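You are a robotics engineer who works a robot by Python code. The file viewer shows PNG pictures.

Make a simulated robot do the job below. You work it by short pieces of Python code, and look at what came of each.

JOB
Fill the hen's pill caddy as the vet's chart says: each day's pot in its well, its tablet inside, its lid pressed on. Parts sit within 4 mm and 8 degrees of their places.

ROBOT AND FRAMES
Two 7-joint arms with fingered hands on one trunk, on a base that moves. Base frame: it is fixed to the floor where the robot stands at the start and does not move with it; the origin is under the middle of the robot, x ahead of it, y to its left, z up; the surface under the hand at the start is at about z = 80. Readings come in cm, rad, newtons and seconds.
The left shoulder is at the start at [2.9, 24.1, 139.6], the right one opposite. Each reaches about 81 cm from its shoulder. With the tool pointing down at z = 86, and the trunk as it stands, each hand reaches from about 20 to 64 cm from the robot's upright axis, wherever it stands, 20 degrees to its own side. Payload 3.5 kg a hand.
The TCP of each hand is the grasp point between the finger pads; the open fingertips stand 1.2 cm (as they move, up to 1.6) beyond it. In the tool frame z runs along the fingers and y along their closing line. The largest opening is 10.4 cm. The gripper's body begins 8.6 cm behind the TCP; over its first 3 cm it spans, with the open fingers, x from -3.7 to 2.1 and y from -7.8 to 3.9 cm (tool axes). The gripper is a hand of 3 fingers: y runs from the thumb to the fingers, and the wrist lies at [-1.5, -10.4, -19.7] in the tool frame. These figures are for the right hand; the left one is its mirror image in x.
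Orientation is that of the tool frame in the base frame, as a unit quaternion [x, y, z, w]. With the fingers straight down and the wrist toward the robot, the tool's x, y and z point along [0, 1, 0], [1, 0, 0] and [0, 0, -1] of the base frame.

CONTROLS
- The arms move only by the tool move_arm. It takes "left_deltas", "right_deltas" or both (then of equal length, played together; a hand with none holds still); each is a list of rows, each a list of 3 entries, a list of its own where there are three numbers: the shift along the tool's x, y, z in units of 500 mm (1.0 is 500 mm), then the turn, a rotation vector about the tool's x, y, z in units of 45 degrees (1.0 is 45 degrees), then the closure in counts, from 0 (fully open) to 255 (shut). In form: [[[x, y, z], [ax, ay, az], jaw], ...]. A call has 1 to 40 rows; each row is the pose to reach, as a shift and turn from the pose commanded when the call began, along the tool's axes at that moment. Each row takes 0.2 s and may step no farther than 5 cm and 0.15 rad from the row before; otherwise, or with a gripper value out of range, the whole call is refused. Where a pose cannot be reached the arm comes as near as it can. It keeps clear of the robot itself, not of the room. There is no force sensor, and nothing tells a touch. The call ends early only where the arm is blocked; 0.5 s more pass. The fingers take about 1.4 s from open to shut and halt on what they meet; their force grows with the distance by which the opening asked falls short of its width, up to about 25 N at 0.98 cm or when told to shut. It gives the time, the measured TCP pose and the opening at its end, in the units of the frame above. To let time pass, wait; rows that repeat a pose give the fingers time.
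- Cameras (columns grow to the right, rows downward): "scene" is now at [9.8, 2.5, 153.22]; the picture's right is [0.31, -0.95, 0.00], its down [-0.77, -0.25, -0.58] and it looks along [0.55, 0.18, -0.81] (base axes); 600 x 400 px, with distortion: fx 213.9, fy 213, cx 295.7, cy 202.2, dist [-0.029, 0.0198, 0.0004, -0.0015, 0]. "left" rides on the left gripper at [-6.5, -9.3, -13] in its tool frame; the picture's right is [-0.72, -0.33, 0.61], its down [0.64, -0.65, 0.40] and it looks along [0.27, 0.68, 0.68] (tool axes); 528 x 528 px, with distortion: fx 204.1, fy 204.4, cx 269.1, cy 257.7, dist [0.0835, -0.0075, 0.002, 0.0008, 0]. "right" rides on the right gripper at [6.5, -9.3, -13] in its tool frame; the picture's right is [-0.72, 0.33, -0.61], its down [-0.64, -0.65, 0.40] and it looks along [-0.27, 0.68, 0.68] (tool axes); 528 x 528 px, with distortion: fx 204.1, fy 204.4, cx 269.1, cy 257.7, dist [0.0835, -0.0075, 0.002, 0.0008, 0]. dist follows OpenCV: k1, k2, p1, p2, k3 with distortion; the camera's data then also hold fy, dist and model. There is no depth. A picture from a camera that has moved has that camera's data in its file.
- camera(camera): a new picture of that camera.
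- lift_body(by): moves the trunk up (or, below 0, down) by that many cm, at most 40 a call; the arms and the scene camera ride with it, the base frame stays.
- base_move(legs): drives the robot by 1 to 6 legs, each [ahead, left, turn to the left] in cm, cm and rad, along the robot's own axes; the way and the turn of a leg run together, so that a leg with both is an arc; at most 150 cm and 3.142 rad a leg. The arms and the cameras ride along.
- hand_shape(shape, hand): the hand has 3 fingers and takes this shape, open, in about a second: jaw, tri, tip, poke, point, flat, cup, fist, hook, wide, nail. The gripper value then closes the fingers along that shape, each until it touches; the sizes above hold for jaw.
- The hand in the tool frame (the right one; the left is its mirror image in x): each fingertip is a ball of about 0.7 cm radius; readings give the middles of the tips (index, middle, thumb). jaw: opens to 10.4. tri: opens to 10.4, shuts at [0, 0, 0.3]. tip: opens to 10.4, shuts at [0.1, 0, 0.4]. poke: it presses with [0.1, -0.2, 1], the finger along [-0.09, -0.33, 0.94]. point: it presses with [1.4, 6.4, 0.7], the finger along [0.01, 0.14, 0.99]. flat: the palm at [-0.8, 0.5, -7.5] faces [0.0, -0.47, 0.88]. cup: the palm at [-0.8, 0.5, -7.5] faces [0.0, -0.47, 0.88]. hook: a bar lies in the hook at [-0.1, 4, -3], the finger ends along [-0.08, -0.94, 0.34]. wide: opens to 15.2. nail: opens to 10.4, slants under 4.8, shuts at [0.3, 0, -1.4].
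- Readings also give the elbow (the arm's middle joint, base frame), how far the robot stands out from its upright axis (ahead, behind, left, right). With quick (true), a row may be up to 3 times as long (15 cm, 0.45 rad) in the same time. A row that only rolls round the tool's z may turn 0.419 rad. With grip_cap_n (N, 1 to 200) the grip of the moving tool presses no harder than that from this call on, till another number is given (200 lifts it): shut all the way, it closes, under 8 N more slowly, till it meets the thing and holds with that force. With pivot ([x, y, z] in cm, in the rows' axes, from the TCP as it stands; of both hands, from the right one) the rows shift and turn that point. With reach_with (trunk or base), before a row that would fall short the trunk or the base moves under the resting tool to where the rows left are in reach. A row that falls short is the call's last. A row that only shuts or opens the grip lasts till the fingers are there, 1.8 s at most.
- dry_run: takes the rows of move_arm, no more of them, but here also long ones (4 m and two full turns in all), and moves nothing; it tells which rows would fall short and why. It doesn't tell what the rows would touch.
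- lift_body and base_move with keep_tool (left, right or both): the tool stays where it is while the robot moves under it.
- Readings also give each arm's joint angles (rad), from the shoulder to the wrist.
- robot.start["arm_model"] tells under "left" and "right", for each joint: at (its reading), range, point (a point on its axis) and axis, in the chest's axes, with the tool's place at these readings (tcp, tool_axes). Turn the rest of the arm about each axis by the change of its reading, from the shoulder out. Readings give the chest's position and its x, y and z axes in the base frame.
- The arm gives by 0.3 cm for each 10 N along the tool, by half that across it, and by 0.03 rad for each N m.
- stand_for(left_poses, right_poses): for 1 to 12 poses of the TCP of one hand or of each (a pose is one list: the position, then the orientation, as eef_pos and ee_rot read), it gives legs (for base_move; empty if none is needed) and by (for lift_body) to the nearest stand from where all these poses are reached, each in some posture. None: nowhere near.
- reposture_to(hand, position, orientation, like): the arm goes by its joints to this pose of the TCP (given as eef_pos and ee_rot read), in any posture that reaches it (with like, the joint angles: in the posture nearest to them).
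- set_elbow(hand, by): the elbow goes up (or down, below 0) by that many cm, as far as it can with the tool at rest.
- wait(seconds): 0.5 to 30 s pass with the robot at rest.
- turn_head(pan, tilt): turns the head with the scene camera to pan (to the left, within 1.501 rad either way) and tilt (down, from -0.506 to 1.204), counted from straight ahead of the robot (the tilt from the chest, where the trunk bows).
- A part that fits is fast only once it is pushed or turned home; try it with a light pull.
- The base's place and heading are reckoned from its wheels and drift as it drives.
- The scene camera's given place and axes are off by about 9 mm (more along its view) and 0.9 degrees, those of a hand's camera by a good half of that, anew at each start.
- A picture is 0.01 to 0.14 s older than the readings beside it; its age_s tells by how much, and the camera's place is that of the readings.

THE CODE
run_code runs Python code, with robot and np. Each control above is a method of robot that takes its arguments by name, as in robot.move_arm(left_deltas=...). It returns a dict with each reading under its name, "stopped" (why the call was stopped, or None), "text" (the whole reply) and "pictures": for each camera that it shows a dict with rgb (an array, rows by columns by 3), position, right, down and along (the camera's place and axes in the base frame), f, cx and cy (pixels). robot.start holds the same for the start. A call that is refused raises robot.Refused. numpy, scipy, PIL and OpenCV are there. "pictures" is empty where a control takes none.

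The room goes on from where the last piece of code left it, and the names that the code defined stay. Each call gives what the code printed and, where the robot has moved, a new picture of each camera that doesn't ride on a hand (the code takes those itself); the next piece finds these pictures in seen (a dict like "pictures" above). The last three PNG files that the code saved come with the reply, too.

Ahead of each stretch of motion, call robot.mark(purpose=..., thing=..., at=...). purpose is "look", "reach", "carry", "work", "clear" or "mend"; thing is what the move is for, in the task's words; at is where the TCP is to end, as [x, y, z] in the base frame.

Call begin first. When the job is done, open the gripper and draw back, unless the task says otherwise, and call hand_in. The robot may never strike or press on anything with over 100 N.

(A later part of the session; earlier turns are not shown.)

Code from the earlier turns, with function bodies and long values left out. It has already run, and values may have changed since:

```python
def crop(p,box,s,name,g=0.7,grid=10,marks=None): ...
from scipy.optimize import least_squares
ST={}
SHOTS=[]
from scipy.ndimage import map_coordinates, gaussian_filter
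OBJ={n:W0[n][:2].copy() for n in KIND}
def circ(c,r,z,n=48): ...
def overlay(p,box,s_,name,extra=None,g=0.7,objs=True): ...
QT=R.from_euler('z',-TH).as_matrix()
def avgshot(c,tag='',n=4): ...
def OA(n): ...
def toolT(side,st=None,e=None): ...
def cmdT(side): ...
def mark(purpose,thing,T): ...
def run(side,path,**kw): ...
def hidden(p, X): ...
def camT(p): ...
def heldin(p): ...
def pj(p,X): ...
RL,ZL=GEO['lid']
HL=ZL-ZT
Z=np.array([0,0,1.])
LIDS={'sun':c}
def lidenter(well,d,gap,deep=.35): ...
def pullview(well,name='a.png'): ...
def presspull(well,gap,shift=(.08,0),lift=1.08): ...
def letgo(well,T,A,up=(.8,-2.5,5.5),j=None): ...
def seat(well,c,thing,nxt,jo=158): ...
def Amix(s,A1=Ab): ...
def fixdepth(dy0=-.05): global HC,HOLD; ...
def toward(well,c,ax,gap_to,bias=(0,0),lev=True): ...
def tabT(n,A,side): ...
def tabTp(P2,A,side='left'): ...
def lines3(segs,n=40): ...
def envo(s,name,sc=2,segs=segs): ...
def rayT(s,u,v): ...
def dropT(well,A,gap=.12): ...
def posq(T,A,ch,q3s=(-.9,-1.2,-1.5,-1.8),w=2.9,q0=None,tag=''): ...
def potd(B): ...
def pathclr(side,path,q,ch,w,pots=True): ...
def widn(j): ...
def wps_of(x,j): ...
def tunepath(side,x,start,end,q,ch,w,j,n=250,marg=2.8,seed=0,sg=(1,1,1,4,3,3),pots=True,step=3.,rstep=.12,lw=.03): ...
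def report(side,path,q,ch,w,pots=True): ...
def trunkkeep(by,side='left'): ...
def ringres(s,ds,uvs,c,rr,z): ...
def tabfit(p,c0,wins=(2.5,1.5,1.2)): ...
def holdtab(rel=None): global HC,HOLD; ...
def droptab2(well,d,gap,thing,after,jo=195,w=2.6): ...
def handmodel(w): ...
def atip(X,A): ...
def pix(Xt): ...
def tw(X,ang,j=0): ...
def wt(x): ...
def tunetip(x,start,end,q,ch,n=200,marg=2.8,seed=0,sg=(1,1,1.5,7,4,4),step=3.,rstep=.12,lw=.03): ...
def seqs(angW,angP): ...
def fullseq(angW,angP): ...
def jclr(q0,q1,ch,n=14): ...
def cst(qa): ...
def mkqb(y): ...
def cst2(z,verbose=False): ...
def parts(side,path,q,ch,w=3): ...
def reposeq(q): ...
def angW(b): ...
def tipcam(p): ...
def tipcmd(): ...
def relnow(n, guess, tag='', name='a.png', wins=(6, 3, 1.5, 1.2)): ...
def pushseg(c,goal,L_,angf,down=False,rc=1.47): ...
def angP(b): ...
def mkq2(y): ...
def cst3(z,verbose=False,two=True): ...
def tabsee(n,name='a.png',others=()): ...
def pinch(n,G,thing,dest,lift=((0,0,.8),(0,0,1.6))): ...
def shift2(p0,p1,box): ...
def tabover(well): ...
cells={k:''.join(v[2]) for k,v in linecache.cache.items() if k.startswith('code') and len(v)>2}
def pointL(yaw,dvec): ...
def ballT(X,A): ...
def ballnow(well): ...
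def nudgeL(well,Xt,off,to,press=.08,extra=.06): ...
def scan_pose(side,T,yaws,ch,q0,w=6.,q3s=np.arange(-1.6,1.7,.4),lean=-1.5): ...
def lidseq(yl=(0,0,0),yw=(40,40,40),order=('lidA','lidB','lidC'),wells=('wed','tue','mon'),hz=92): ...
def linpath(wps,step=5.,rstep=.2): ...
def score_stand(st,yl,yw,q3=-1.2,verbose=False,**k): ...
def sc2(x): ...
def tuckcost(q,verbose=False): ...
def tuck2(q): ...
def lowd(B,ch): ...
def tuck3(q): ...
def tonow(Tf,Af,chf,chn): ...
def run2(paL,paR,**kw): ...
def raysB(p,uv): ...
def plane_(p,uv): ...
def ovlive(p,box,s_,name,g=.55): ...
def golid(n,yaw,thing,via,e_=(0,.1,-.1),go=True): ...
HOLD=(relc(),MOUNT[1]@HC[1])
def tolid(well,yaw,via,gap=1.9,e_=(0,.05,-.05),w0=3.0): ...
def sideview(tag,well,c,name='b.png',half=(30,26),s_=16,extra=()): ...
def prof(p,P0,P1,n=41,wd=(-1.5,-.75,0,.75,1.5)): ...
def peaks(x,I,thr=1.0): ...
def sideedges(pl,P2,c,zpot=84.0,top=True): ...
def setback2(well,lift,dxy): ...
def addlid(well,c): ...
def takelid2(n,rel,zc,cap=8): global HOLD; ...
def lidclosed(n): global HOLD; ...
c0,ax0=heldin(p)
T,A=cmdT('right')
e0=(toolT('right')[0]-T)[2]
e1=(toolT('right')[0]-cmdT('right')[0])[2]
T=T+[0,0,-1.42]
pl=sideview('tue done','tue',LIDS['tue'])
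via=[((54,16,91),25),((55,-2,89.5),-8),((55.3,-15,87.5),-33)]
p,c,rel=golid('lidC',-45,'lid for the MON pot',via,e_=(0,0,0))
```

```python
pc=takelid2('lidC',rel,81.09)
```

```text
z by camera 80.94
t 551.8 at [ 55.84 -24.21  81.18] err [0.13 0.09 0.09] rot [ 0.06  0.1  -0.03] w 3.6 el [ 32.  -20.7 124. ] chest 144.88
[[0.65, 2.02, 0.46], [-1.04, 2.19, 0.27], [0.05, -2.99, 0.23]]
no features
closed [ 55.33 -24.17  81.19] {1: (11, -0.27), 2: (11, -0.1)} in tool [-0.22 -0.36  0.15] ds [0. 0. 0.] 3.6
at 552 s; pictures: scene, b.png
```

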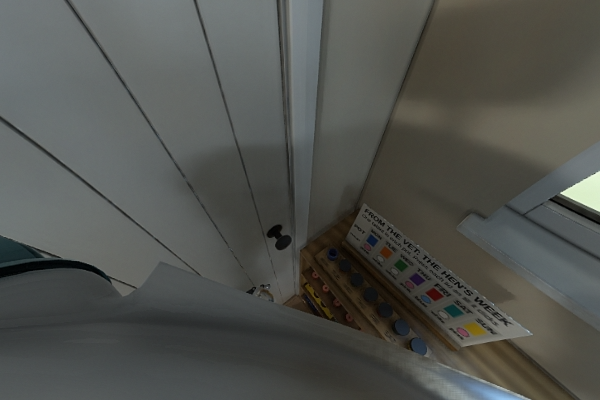

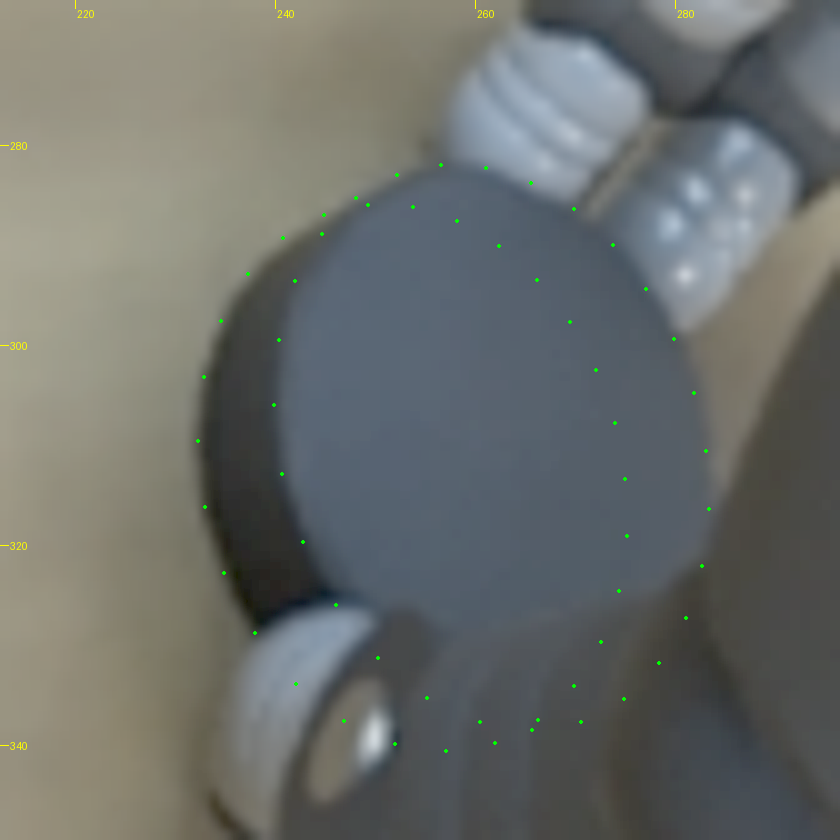

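```python
HOLD=(np.array([-.15,-.45,.04]),HOLD[1])
d,gap,c,p=tolid('mon',45,[((55.4,-19,86.6),-38),((54.6,-2,89.6),-5),((54,24,90.3),32)],e_=(0,.1,0),w0=3.2)
pl=sideview('lid over mon','mon',c);sideedges(pl,OA('p_mon'),c,84.4)
```

```text
22 [('cam-knob', (4.2, 21)), ('middle-chart', (4.5, 20)), ('tip-foot', (5.4, 21)), ('index-chart', (5.7, 9))] lim 0.26 (1, 4) q6 0.7 self 1.5 ik 0.0 dq 0.16 q [ 0.28 -0.01 -0.88  1.18 -0.32 -0.88  0.87] el [ 42.   9. 116.]
22 {'pots': (1.7, 21), 'lim': (3.1, 4)} q [ 0.28 -0.01 -0.88  1.18 -0.32 -0.88  0.87]
t 552.6 at [ 55.61 -24.15  83.2 ] err [-0.    0.1   0.11] rot [-0.12 -0.08 -0.03] w 3.47 el [ 31.2 -21.3 125.3] chest 144.88
[[0.65, 2.02, 0.46], [-1.2, 2.22, 0.37], [0.05, -2.99, 0.23]]
t 557.1 at [53.43 43.32 88.24] err [-0.04 -0.06 -0.07] rot [-0.17 -0.   -0.2 ] w 3.49 el [ 41.8   8.6 116.1] chest 144.9
   q [ 0.28 -0.01 -0.87  1.18 -0.32 -0.88  0.86]
no features
lid [53.28 42.91 88.13] {1: (13, -0.21), 2: (9, -0.11)} shift [ 0.01 -0.07 -0.  ] in tool [-0.21 -0.43  0.15] by fingers [-0.55 -0.4   2.7 ] tilt [0.06 0.23] | pot [53.34 43.02] 11 [0.01 0.03] map [53.26 43.06] ds [-0.06  0.07 -0.06]
corr [0.07 0.11] gap 1.77
no features
left ds [0. 0. 0.]
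  z exp ['foot 82.62', 'potin 85.63', 'potfar 86.84', 'lidbot 87.10', 'lidtop 88.13', 'lidfar 89.51']
  z got [(82.53, 7.9), (82.98, 12.6), (83.44, 1.5), (85.61, 5.2), (86.21, 0.8), (86.67, 9.1), (87.1, 6.9), (88.44, 2.9), (89.76, 10.1)]
  pot sides [(-2.0, 2.8), (-1.7, 3.6), (-0.69, 0.5), (0.21, 0.5), (0.66, 0.7), (1.45, 2.6), (1.79, 4.4), (2.51, 0.8)] axis [-0.02 -1.    0.  ]
  lid sides exp [-2.02  2.32] [(-1.98, 6.1), (0.53, 1.6), (0.98, 10.1), (2.05, 1.7), (2.4, 1.8), (2.75, 5.1)]
at 557 s; pictures: scene, a.png, b.png
```

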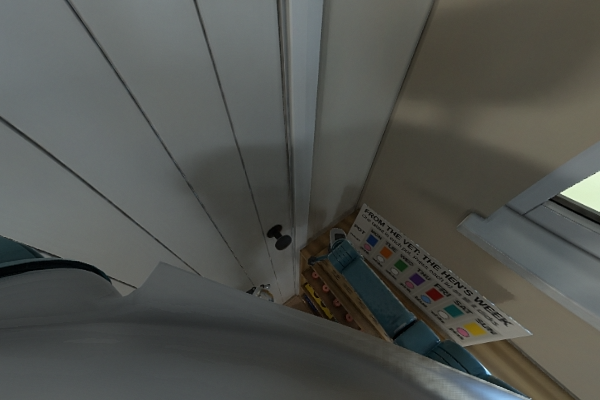

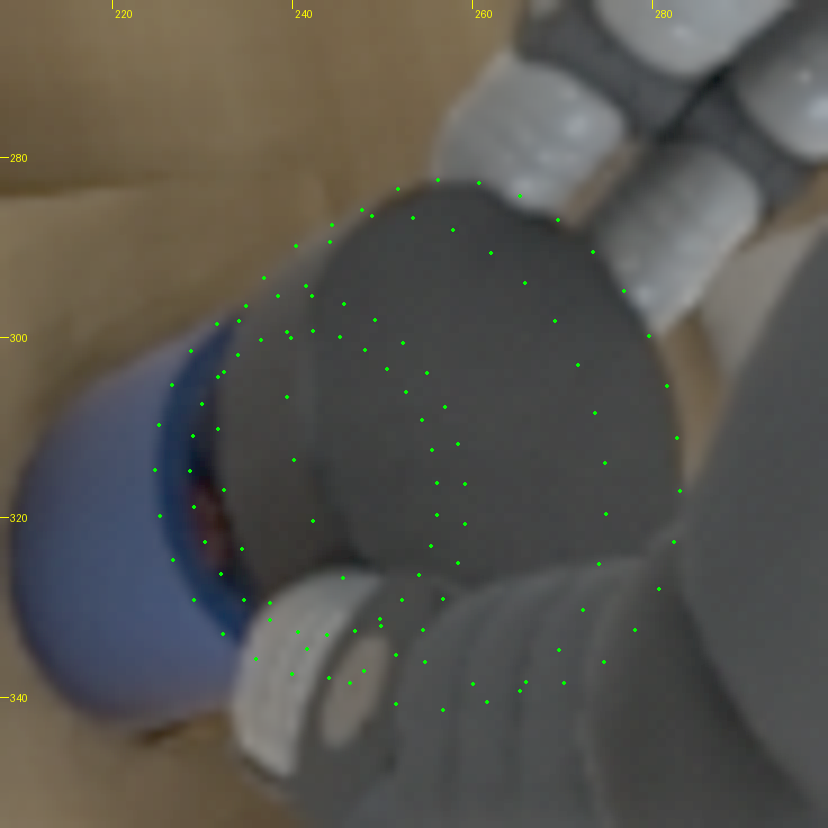

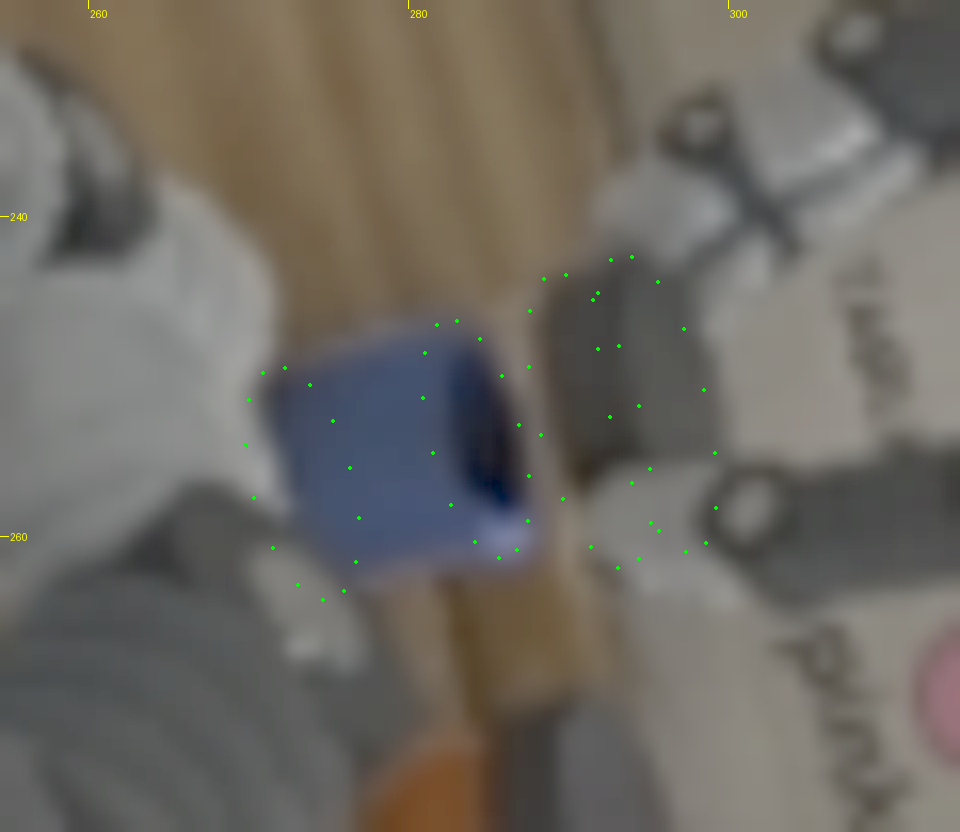

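```python
mark('work','press the lid onto the MON pot',cmdT('right')[0]+[.1,.15,-2.7])
p,c=lidenter('mon',np.array([.1,.14]),1.9,deep=.33);print(ST['right_fingertips'])
pl=sideview('lid at mon','mon',c);sideedges(pl,OA('p_mon'),c,84.0)
```

```text
t 558.4 at [53.51 43.48 86.01] err [-0.06 -0.04 -0.07] rot [-0.17 -0.   -0.2 ] w 3.47 el [ 42.7   9.7 116.6] chest 144.88
no features
lid at mon top by hold [53.48 42.96 85.84] shift [-0.04  0.02  0.  ] off [ 0.26 -0.12] gap -0.52 3.47 ds [0. 0. 0.]
[[0.65, 2.02, 0.46], [-1.2, 2.22, 0.37], [0.05, -2.99, 0.23]]
no features
left ds [0. 0. 0.]
  z exp ['foot 82.62', 'potin 85.63', 'potfar 86.84', 'lidbot 84.90', 'lidtop 85.93', 'lidfar 87.50']
  z got [(82.53, 8.0), (82.98, 12.6), (83.43, 1.3), (84.51, 1.4), (84.93, 2.0), (86.24, 3.1), (86.95, 0.6), (87.71, 7.7), (89.37, 1.0)]
  pot sides [(-2.04, 1.7), (-1.72, 3.8), (1.43, 4.2), (1.8, 3.1), (2.28, 1.4), (2.83, 0.6)] axis [-0.02 -1.    0.  ]
  lid sides exp [-2.07  2.27] [(-2.72, 0.9), (-2.1, 4.9), (0.33, 1.5), (0.83, 11.4), (1.97, 3.9), (2.51, 10.2)]
at 558 s; pictures: scene, a.png, b.png
```

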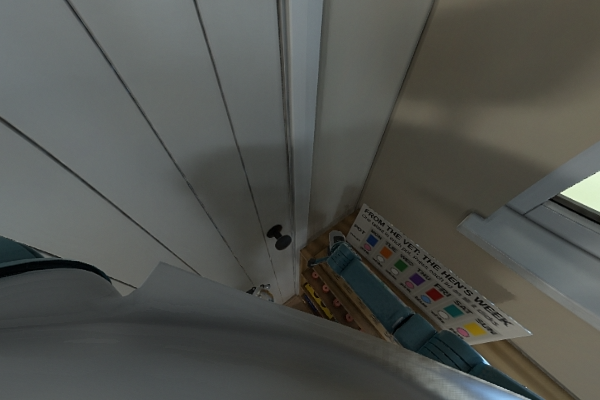

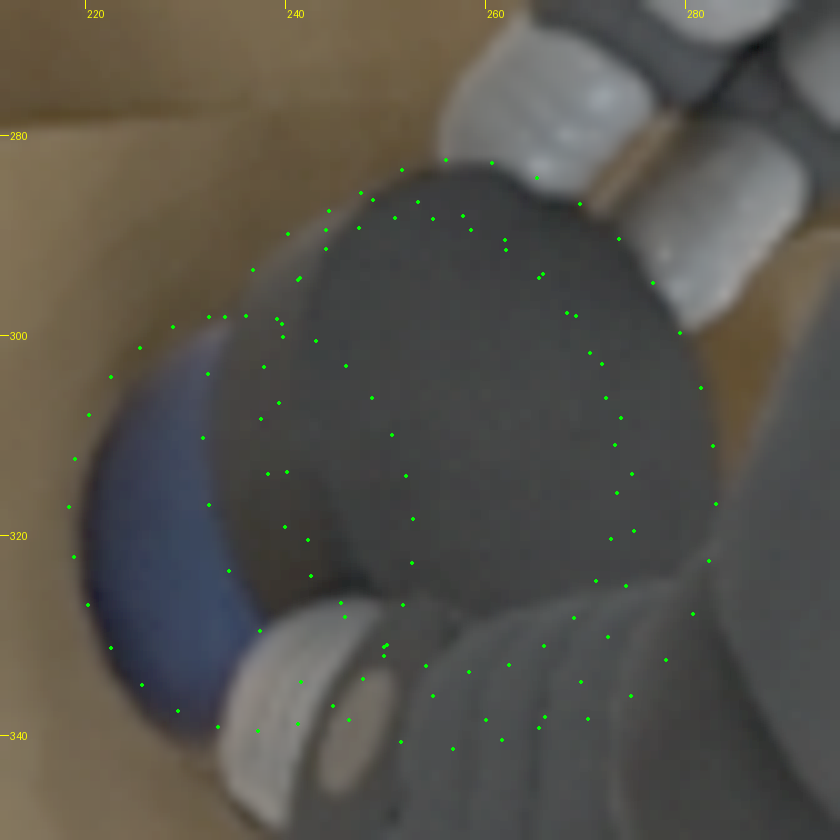

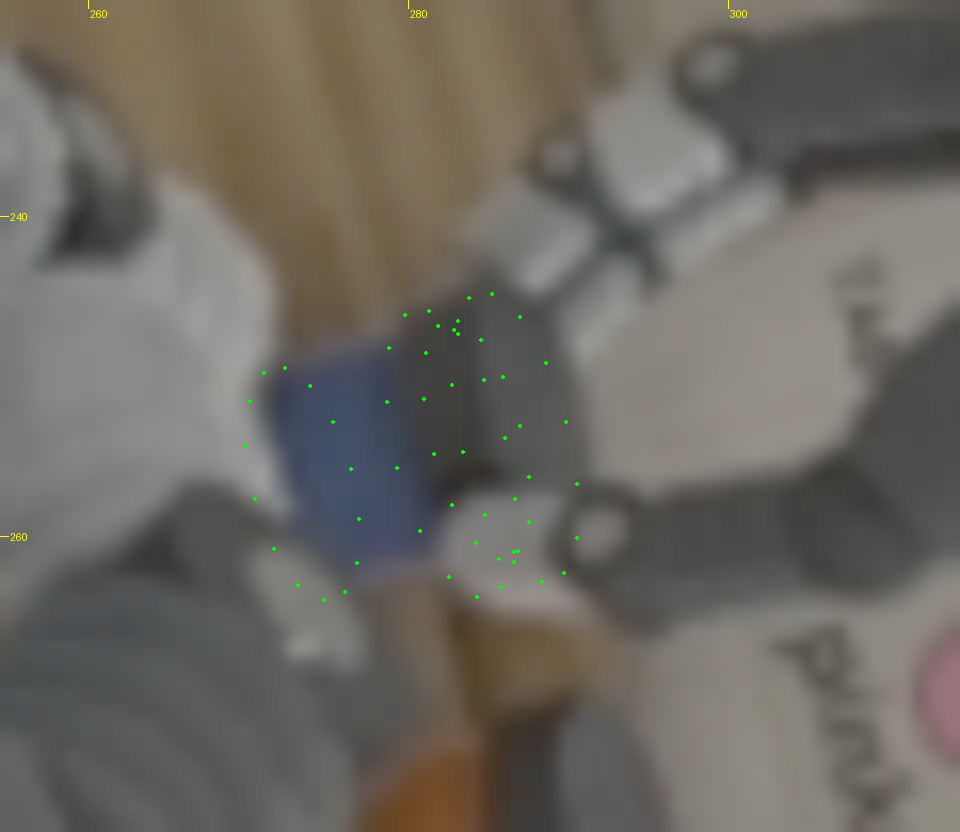

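```python
p,S0=presspull('mon',-.28,shift=(.02,.0),lift=1.37);print(ST['right_fingertips'])
c0,ax0=heldin(p);pl=sideview('pull mon','mon',c0,name='c.png');sideedges(pl,OA('p_mon'),c0,84.3)
```

```text
t 559.8 at [53.53 43.74 85.19] err [-0.05  0.22  0.59] rot [-0.02 -0.21 -0.2 ] w 3.41 el [ 43.2  10.5 116.8] chest 144.89
no features
mon pressed top by hold [53.49 43.33 85.02] shift [-0.03  0.06  0.  ] off [0.29 0.29] gap -1.34 3.41 ds [0. 0. 0.]
t 561.0 at [53.6  43.49 86.7 ] err [ 0.01 -0.03 -0.12] rot [-0.28  0.05 -0.05] w 3.38 el [ 43.7   9.6 117. ] chest 144.81
no features
lid by hold [53.55 43.13 86.61] off well [0.25 0.13] ds [0. 0. 0.]
well rim at [213.63 329.65] lid edge 21.7
[[52 50 48 47 46 41 25 11  6  6  9 11 12 12 12 13 13 14 14 15 15 15 16 16
  16 16 15 15]
 [41 39 38 37 37 33 19  6  3  4 10 14 15 16 17 18 19 20 21 21 22 23 24 24
  23 22 22 22]
 [25 24 23 23 24 22 11  2  2  7 16 23 26 28 29 31 33 35 36 37 39 40 41 41
  41 40 39 39]]
[[0.53, 2.05, 0.4], [-1.1, 2.23, 0.36], [0.05, -2.99, 0.23]]
no features
left ds [0. 0. 0.]
  z exp ['foot 82.62', 'potin 85.63', 'potfar 86.84', 'lidbot 85.70', 'lidtop 86.72', 'lidfar 88.22']
  z got [(82.55, 9.7), (82.99, 14.5), (83.46, 1.4), (85.99, 2.1), (87.35, 4.6), (88.63, 8.6), (89.65, 0.7)]
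  pot sides [(-1.67, 3.6), (1.5, 3.3), (1.84, 3.0), (2.54, 0.5)] axis [-0.02 -1.    0.  ]
  lid sides exp [-2.25  2.09] [(-2.55, 0.5), (-2.08, 5.2), (-0.23, 0.5), (0.24, 1.8), (0.73, 11.9), (1.85, 1.9), (2.44, 7.4)]
at 561 s; pictures: scene, b.png, a.png, c.png
```

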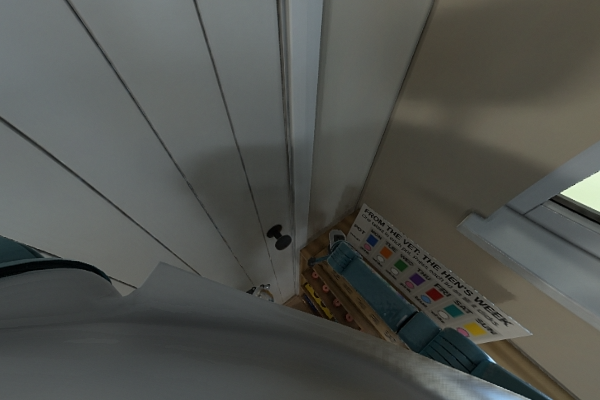

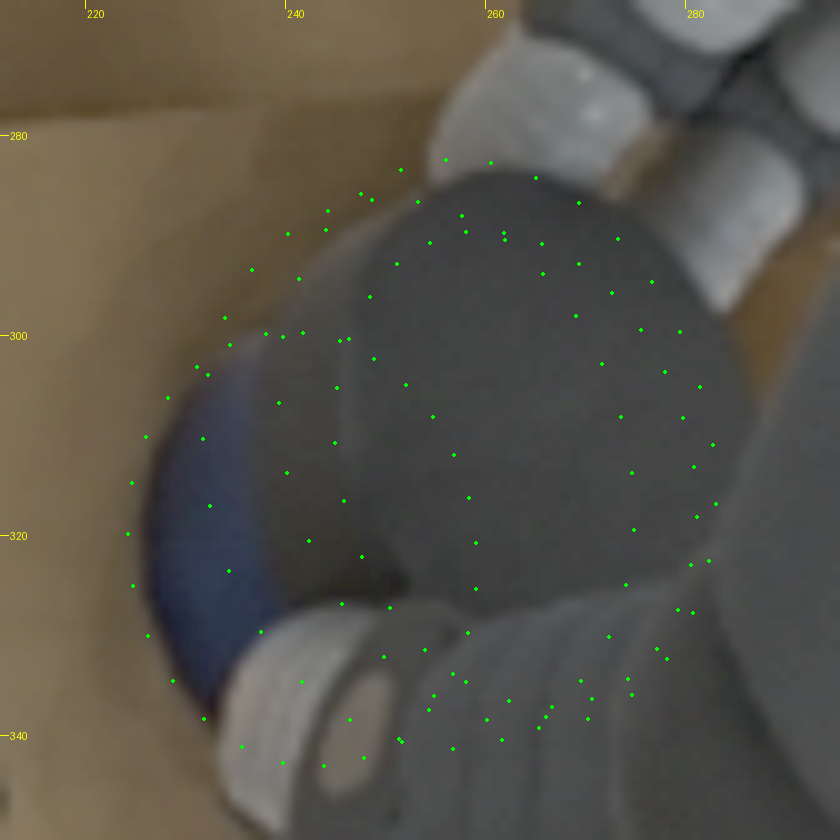

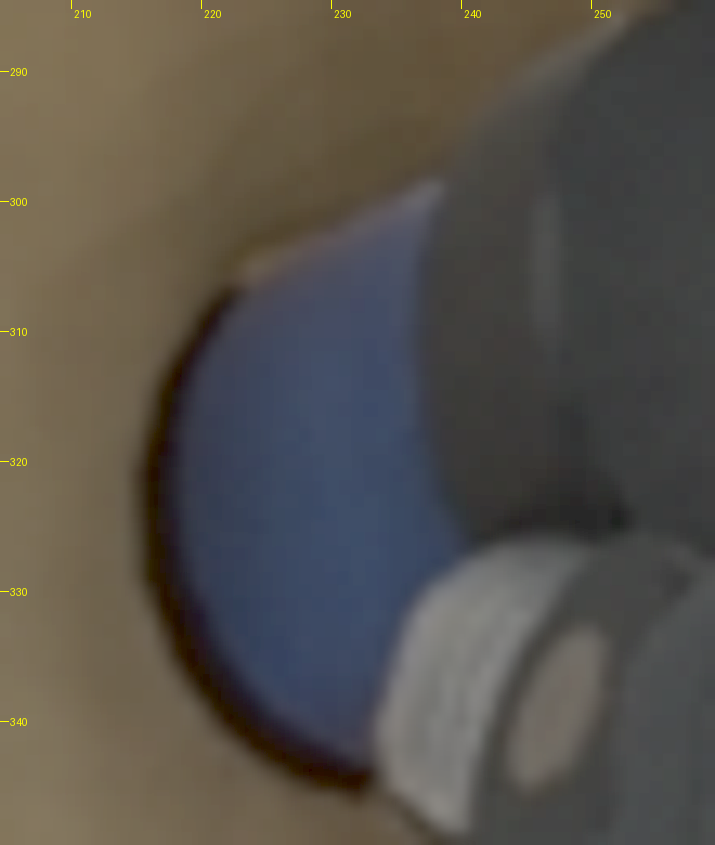

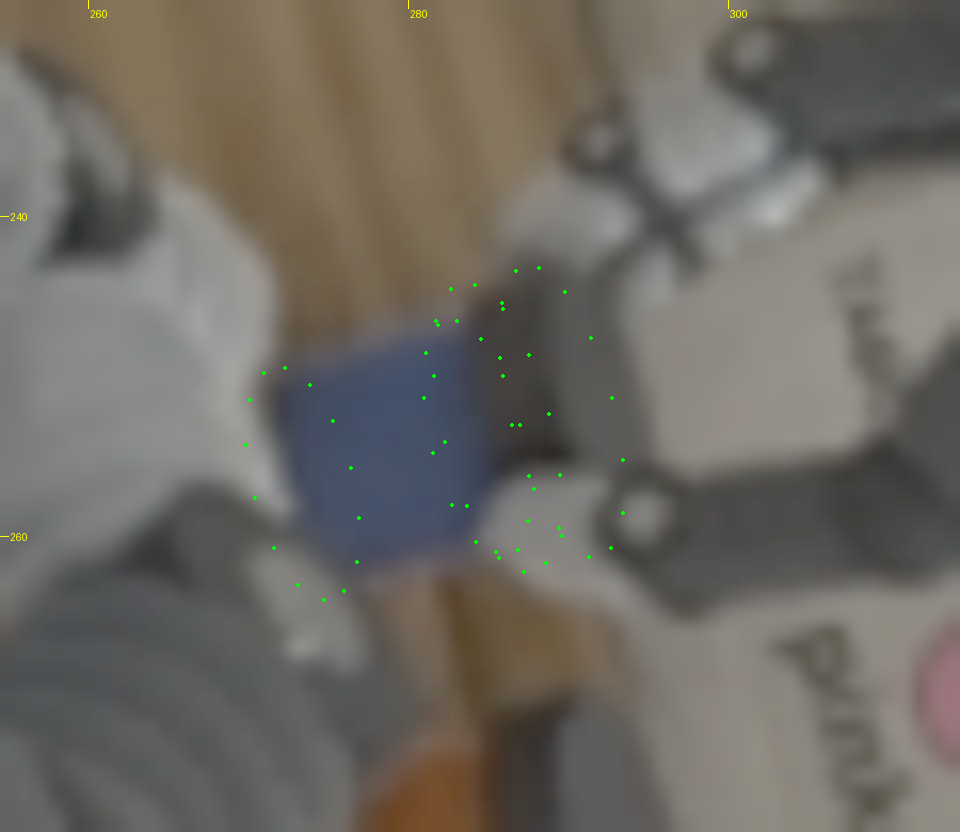

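```python
T,A=cmdT('right');mark('carry','MON pot back onto the floor of its well',T+[0,0,-1.6]);e0=(toolT('right')[0]-T)[2]
run('right',[(T+[0,0,-.25],A,255),(T+[0,0,-.48],A,255),(T+[0,0,-.7],A,255),(T+[0,0,-.9],A,255)]);e1=(toolT('right')[0]-cmdT('right')[0])[2]
pl=avgshot('left','setback mon',6);sideedges(pl,OA('p_mon'),np.r_[OA('p_mon'),86.25],84.0)
p=avgshot('right','setback mon',4);crop(p,(205,275,295,350),10,'a.png',g=.5);print(e0,e1)
```

```text
t 562.3 at [53.39 43.79 86.19] err [-0.2   0.27  0.27] rot [ 0.03 -0.1  -0.05] w 3.48 el [ 43.2   9.9 116.8] chest 144.82
  z exp ['foot 82.62', 'potin 85.63', 'potfar 86.84', 'lidbot 85.22', 'lidtop 86.25', 'lidfar 87.81']
  z got [(82.6, 9.9), (83.04, 15.0), (83.51, 1.4), (85.21, 1.5), (86.22, 0.6), (86.63, 2.0), (88.61, 10.4), (89.17, 0.6)]
  pot sides [(-2.85, 0.5), (-2.38, 0.8), (-1.98, 1.8), (-1.68, 3.1), (1.11, 1.8), (1.56, 2.4), (1.84, 1.9)] axis [-0.02 -1.    0.  ]
  lid sides exp [-2.17  2.17] [(-2.88, 0.6), (-2.23, 4.7), (0.0, 1.3), (0.47, 11.0), (1.75, 1.8), (2.31, 11.5), (2.83, 0.9)]
-0.11725233342667707 0.2727476665733519
at 562 s; pictures: scene, a.png
```

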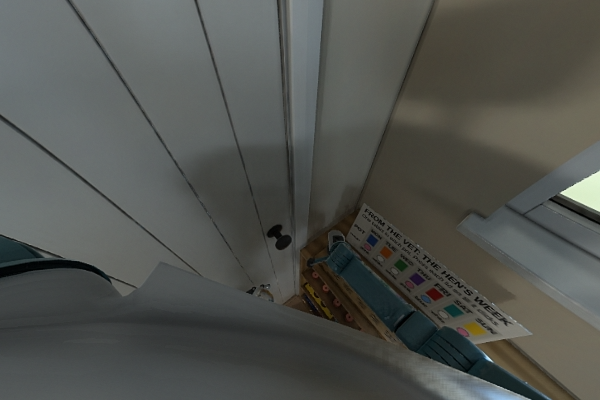

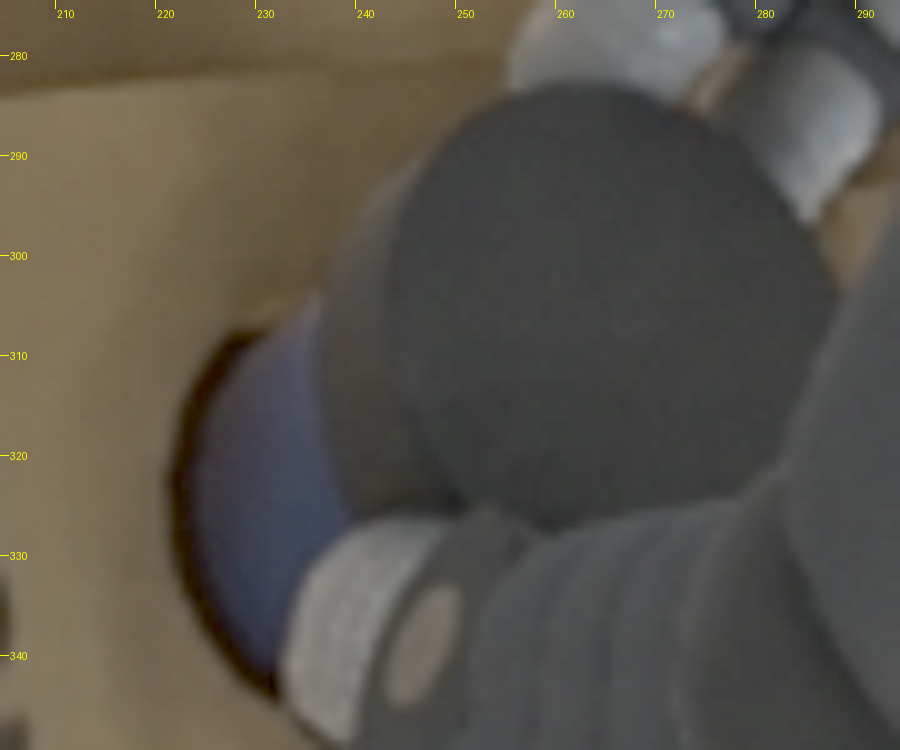

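```python
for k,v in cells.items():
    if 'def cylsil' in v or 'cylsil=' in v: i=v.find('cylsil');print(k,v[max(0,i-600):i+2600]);
crop(pl,(255,228,315,280),16,'b.png',g=.5)
```

```text
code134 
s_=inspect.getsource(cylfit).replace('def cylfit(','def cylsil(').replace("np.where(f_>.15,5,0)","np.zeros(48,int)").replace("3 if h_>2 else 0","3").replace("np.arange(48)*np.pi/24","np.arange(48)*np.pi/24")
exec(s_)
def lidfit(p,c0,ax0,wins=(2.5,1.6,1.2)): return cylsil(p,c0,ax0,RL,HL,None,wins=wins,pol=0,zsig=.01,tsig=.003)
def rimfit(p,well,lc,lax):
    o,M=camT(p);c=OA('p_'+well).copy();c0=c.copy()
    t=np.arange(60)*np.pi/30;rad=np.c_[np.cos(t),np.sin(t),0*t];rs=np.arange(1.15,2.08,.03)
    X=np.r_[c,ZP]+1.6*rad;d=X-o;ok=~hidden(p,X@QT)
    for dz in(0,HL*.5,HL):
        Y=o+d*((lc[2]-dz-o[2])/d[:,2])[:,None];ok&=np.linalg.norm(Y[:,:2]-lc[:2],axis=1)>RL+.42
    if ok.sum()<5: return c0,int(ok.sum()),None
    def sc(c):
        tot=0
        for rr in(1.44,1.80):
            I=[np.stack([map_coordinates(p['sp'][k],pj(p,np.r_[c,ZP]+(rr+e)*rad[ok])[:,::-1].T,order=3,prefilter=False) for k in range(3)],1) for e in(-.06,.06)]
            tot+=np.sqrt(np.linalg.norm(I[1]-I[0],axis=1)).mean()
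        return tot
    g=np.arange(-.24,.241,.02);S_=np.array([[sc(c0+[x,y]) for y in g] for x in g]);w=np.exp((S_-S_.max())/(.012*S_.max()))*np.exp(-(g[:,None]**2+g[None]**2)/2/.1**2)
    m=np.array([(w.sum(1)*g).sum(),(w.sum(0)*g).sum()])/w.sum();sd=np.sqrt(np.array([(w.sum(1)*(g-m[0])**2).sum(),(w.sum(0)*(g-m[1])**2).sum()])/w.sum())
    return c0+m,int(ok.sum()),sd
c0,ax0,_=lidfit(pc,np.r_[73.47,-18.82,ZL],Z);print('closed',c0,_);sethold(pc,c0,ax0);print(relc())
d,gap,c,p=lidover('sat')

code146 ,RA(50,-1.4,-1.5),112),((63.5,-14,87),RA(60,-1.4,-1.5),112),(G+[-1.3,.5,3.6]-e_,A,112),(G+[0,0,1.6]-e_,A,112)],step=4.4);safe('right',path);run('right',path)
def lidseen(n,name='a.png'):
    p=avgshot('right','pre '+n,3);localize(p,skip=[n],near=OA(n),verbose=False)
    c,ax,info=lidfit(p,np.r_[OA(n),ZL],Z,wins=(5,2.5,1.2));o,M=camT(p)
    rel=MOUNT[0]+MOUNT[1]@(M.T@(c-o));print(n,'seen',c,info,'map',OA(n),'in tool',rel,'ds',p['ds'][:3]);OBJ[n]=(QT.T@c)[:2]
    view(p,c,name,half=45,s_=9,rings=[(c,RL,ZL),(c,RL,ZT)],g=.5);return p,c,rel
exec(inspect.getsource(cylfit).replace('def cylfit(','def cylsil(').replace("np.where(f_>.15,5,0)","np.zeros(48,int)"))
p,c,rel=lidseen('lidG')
at 562 s; pictures: b.png
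```

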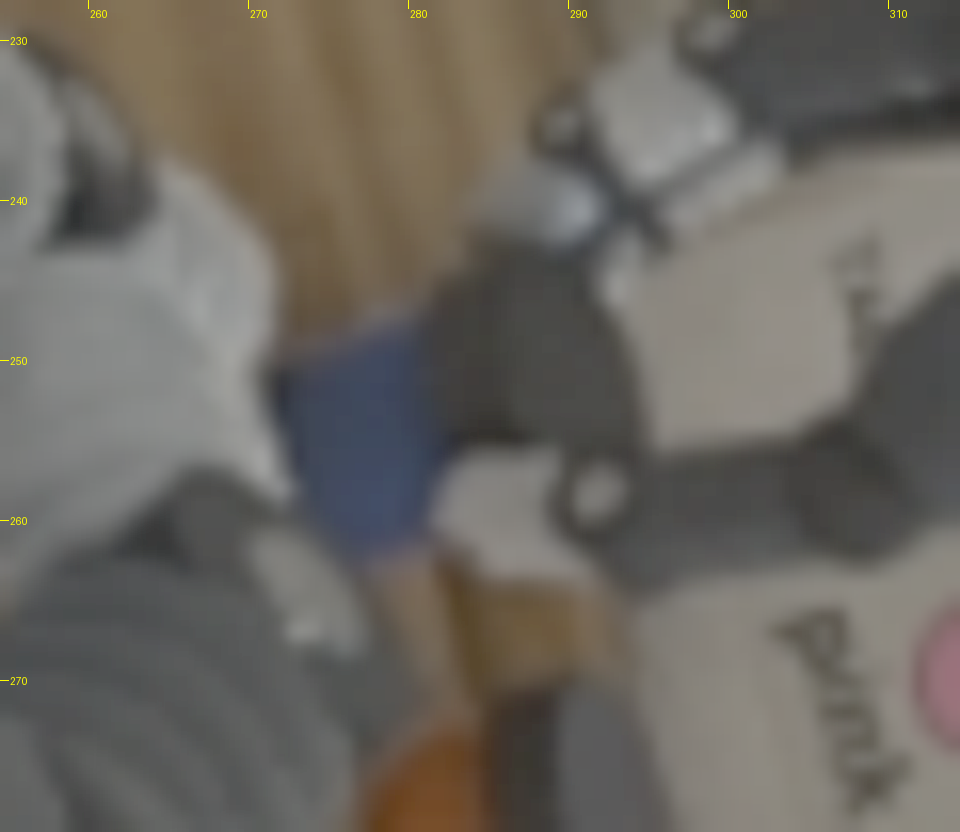

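```python
HT=85.57-81.33;RP=1.76
def asm_curves(x,o):
    c=x[:3];ax=np.r_[x[3:5],1.];ax/=np.linalg.norm(ax);v=o-c;v=v-ax*(v@ax);v/=np.linalg.norm(v);s_=np.cross(ax,v)
    def arc(cc,rr,a0,a1,n): t=np.radians(np.linspace(a0,a1,n))[:,None];return cc+rr*(np.cos(t)*v+np.sin(t)*s_)
    out={'far':arc(c,RL-.03,105,255,22),'bot':arc(c-HL*ax,RL-.03,-75,75,22),'top':arc(c,RL-.1,-50,50,10),'foot':arc(c-HT*ax,RP,-70,70,20)}
    dd=np.linalg.norm((o-c)-ax*((o-c)@ax));an=np.arccos(RP/dd)
    for sg,k in((1,'sideA'),(-1,'sideB')): out[k]=c+RP*(np.cos(an)*v+sg*np.sin(an)*s_)-np.linspace(1.7,3.7,8)[:,None]*ax
    return out,ax
def edgepts(p,X,win,Xn=None):
    U=pj(p,X);t=np.gradient(U,axis=0);t/=np.linalg.norm(t,axis=1)[:,None];n=np.c_[-t[:,1],t[:,0]];ss=np.arange(-win,win+.01,.2);E=[];G_=[]
    for u,nn,tt in zip(U,n,t):
        I=np.mean([np.stack([map_coordinates(p['g'][...,k],(u+e*tt+ss[:,None]*nn)[:,::-1].T,order=1) for k in range(3)],1) for e in(-.7,0,.7)],0);I=np.sqrt(I+3)
        from scipy.ndimage import gaussian_filter1d
        g=np.linalg.norm(gaussian_filter1d(I,3,axis=0,order=1,mode='nearest'),axis=1);i=g.argmax();ok=0<i<len(ss)-1
        E.append(u+ss[i]*nn);G_.append(g[i]*5 if ok else 0)
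    return np.array(E),n,np.array(G_)
def asmfit(pr,pl,x0,wins=(3,2,1.4),useR=('far','bot','foot','sideA','sideB'),useL=('far','bot','top'),wl=.5):
    x=np.array(x0,float)
    for win in wins:
        obs=[]
        for p_,use in((pr,useR),(pl,useL)):
            if p_ is None: continue
            o=camT(p_)[0];C,ax=asm_curves(x,o)
            for k in use:
                X=C[k];E,n,g=edgepts(p_,X,win if p_ is pr else min(win,1.6));ok=g>(.06 if k=='top' else .12)
                if p_ is pr: ok&=~hidden(p_,X@QT)
                else: m=len(X);ok&=np.abs(np.arange(m)-(m-1)/2)<m*.17
                obs.append((p_,o,k,E,n,ok))
        def res(x):
            r=[]
            for p_,o,k,E,n,ok in obs: r.append((((pj(p_,asm_curves(x,o)[0][k])-E)*n).sum(1))[ok]*(1 if p_ is pr else wl))
            return np.r_[np.concatenate(r),(x-x0)*[.5,.5,.5,2,2]]
        x=least_squares(res,x,loss='soft_l1',f_scale=.4,x_scale=[1,1,1,.2,.2]).x
    C,ax=asm_curves(x,camT(pr)[0]);print('top',x[:3].round(2),'tilt',np.degrees(x[3:5]).round(1),'foot',(x[:3]-HT*ax).round(2),[(p_['cam'][0]+k,int(ok.sum()),round(float(np.median((((pj(p_,asm_curves(x,o)[0][k])-E)*n).sum(1))[ok])),2)) for p_,o,k,E,n,ok in obs if ok.sum()])
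    return x
def wellfit(p,well,c0=None,r_=1.88):
    o=camT(p)[0];c=OA(well).copy() if c0 is None else np.array(c0);v=np.r_[o[:2]-c,0];v/=np.linalg.norm(v);s_=np.cross(Z,v);t=np.radians(np.linspace(-65,65,24))[:,None]
    f_=lambda c:np.r_[c,82.45]+r_*(np.cos(t)*v+np.sin(t)*s_)
    for win in(2.6,1.6):
        E,n,g=edgepts(p,f_(c),win);ok=(g>.3)&~hidden(p,f_(c)@QT);c=least_squares(lambda c:((pj(p,f_(c))-E)*n).sum(1)[ok],c,loss='soft_l1',f_scale=.4).x
    print('well seen',c.round(2),int(ok.sum()),'map',OA(well));return c
def asmview(p,x,name,cw=None,box=(205,275,295,350),s_=10):
    C,ax=asm_curves(x,camT(p)[0]);ex=list(C.values())
    if cw is not None: ex.append(circ(cw,1.88,82.45,40))
    overlay(p,box,s_,name,objs=False,g=.5,extra=np.concatenate(ex)@QT)
pR0=[s for s in SHOTS if s['tag']=='pull mon' and s['cam']=='right'][-1];pL0=[s for s in SHOTS if s['tag']=='pull mon' and s['cam']=='left'][-1]
x0_=asmfit(pR0,pL0,[53.5,43.1,87.1,0,0]);cw0=wellfit(pR0,'mon',OA('mon')+[.15,.05]);asmview(pR0,x0_,'a.png',cw0)
x1_=asmfit(p,pl,[53.2,43.35,86.85,-.11,.05]);cw1=wellfit(p,'mon',OA('mon')+[.15,.05]);asmview(p,x1_,'b.png',cw1);asmview(pl,x1_,'c.png',None,(255,228,315,280),16)
```

```text
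top [53.47 42.95 87.22] tilt [ 1.7 -0. ] foot [53.34 42.95 82.98] [('rfar', 10, 0.02), ('rbot', 12, 0.03), ('rfoot', 20, -0.0), ('rsideB', 8, -0.18), ('lfar', 8, -0.15), ('lbot', 8, -0.5), ('ltop', 4, 0.38)]
well seen [53.5  42.91] 24 map [53.3  43.01]
top [52.99 43.02 86.93] tilt [-5.2 -0.1] foot [53.37 43.03 82.7 ] [('rfar', 9, 0.14), ('rbot', 11, -0.03), ('rfoot', 18, 0.04), ('rsideB', 8, -0.05), ('lfar', 8, -0.62), ('lbot', 8, -0.44), ('ltop', 4, 0.35)]
well seen [53.44 42.82] 24 map [53.3  43.01]
at 562 s; pictures: a.png, b.png, c.png
```

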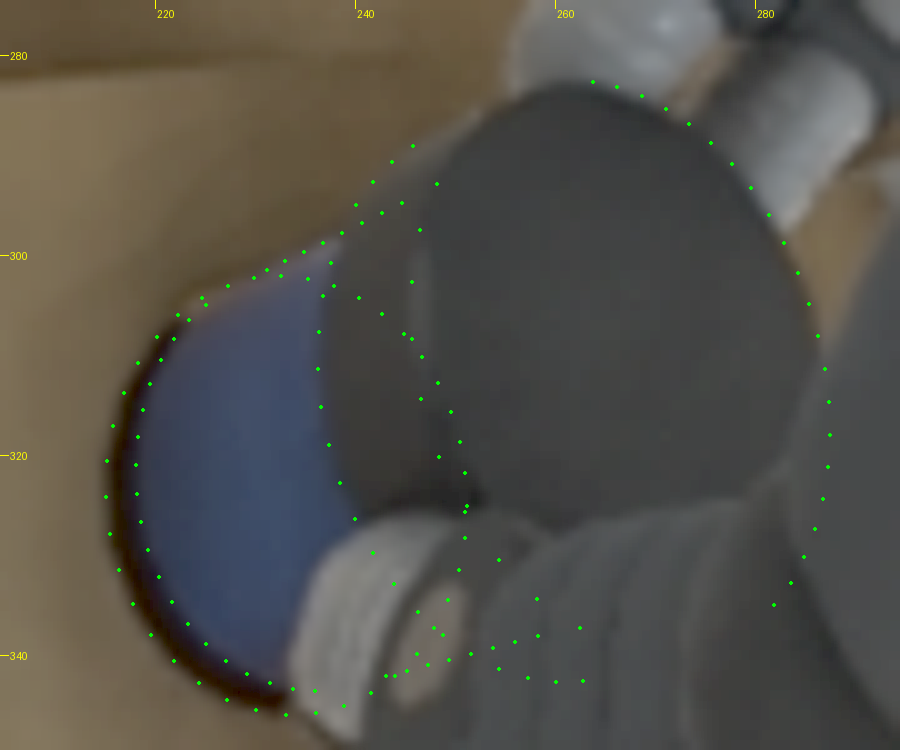

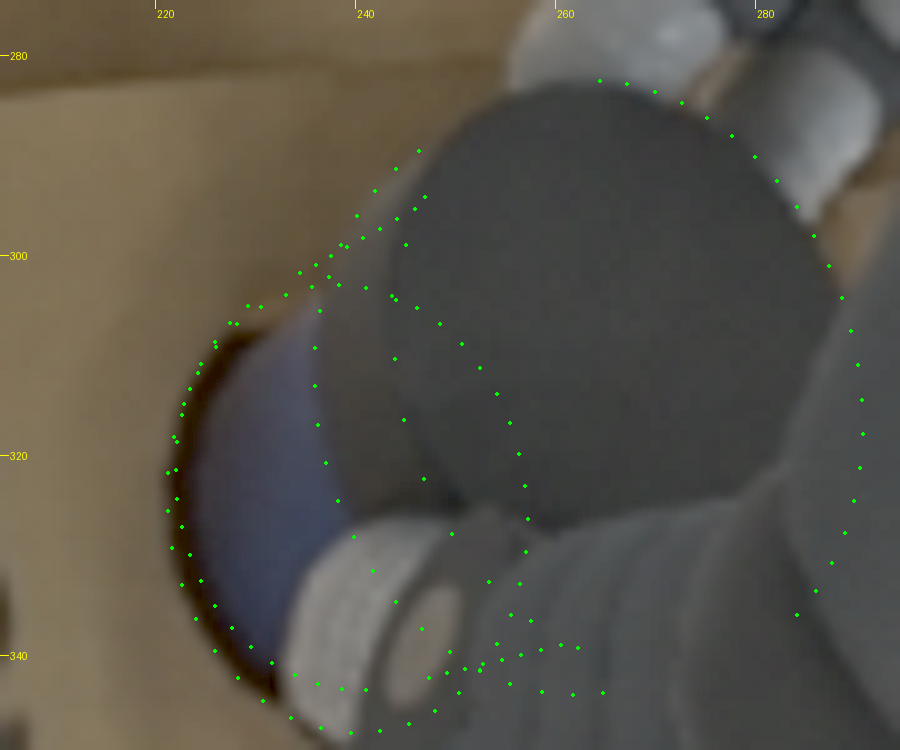

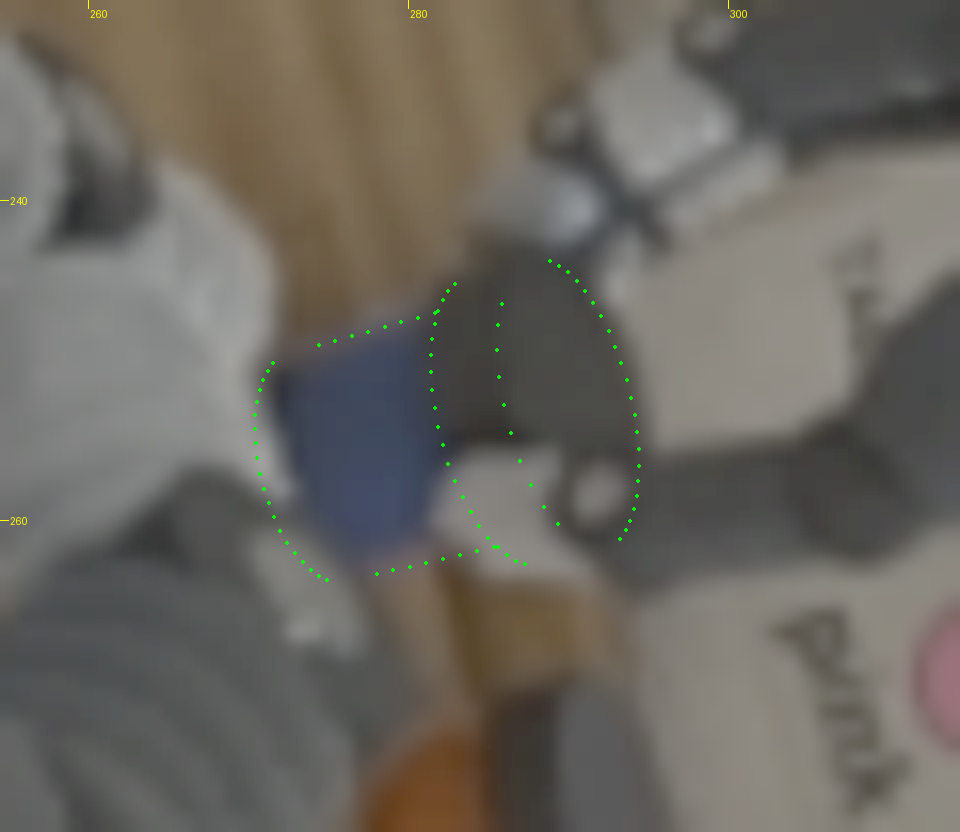

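```python
T,A=cmdT('right');mark('mend','MON pot off the rim of its well',T+[0,0,1.1])
run('right',[(T+[0,0,.5],A,255),(T+[0,0,1.1],A,255)]);print(ST['right_fingertips'])
pR2=avgshot('right','mon lifted',6);pL2=avgshot('left','mon lifted',8);sideedges(pL2,OA('p_mon'),np.r_[OA('p_mon'),87.3],84.5)
crop(pR2,(205,275,295,350),10,'a.png',g=.5);crop(pL2,(255,228,315,280),16,'b.png',g=.5)
```

```text
t 563.1 at [53.6  43.5  86.96] err [ 0.   -0.02 -0.06] rot [-0.33 -0.05 -0.09] w 3.36 el [ 43.4   9.3 116.9] chest 144.91
[[0.62, 2.07, 0.43], [-1.05, 2.16, 0.37], [-0.03, -2.89, 0.4]]
  z exp ['foot 82.62', 'potin 85.63', 'potfar 86.84', 'lidbot 86.27', 'lidtop 87.30', 'lidfar 88.76']
  z got [(82.53, 7.8), (82.99, 13.6), (83.42, 2.7), (83.96, 0.5), (86.13, 2.2), (87.43, 2.2), (88.35, 0.6), (89.11, 9.8), (89.77, 0.7)]
  pot sides [(-2.34, 1.0), (-1.89, 4.6), (-1.51, 5.7), (0.72, 0.7), (1.68, 3.2), (2.04, 5.2)] axis [-0.03 -1.    0.  ]
  lid sides exp [-2.17  2.17] [(-2.92, 0.7), (-2.63, 1.4), (-2.01, 4.2), (-0.8, 0.7), (-0.29, 0.6), (0.33, 1.7), (0.84, 10.4), (1.63, 0.7), (2.14, 3.8), (2.66, 7.2)]
at 563 s; pictures: scene, a.png, b.png
```

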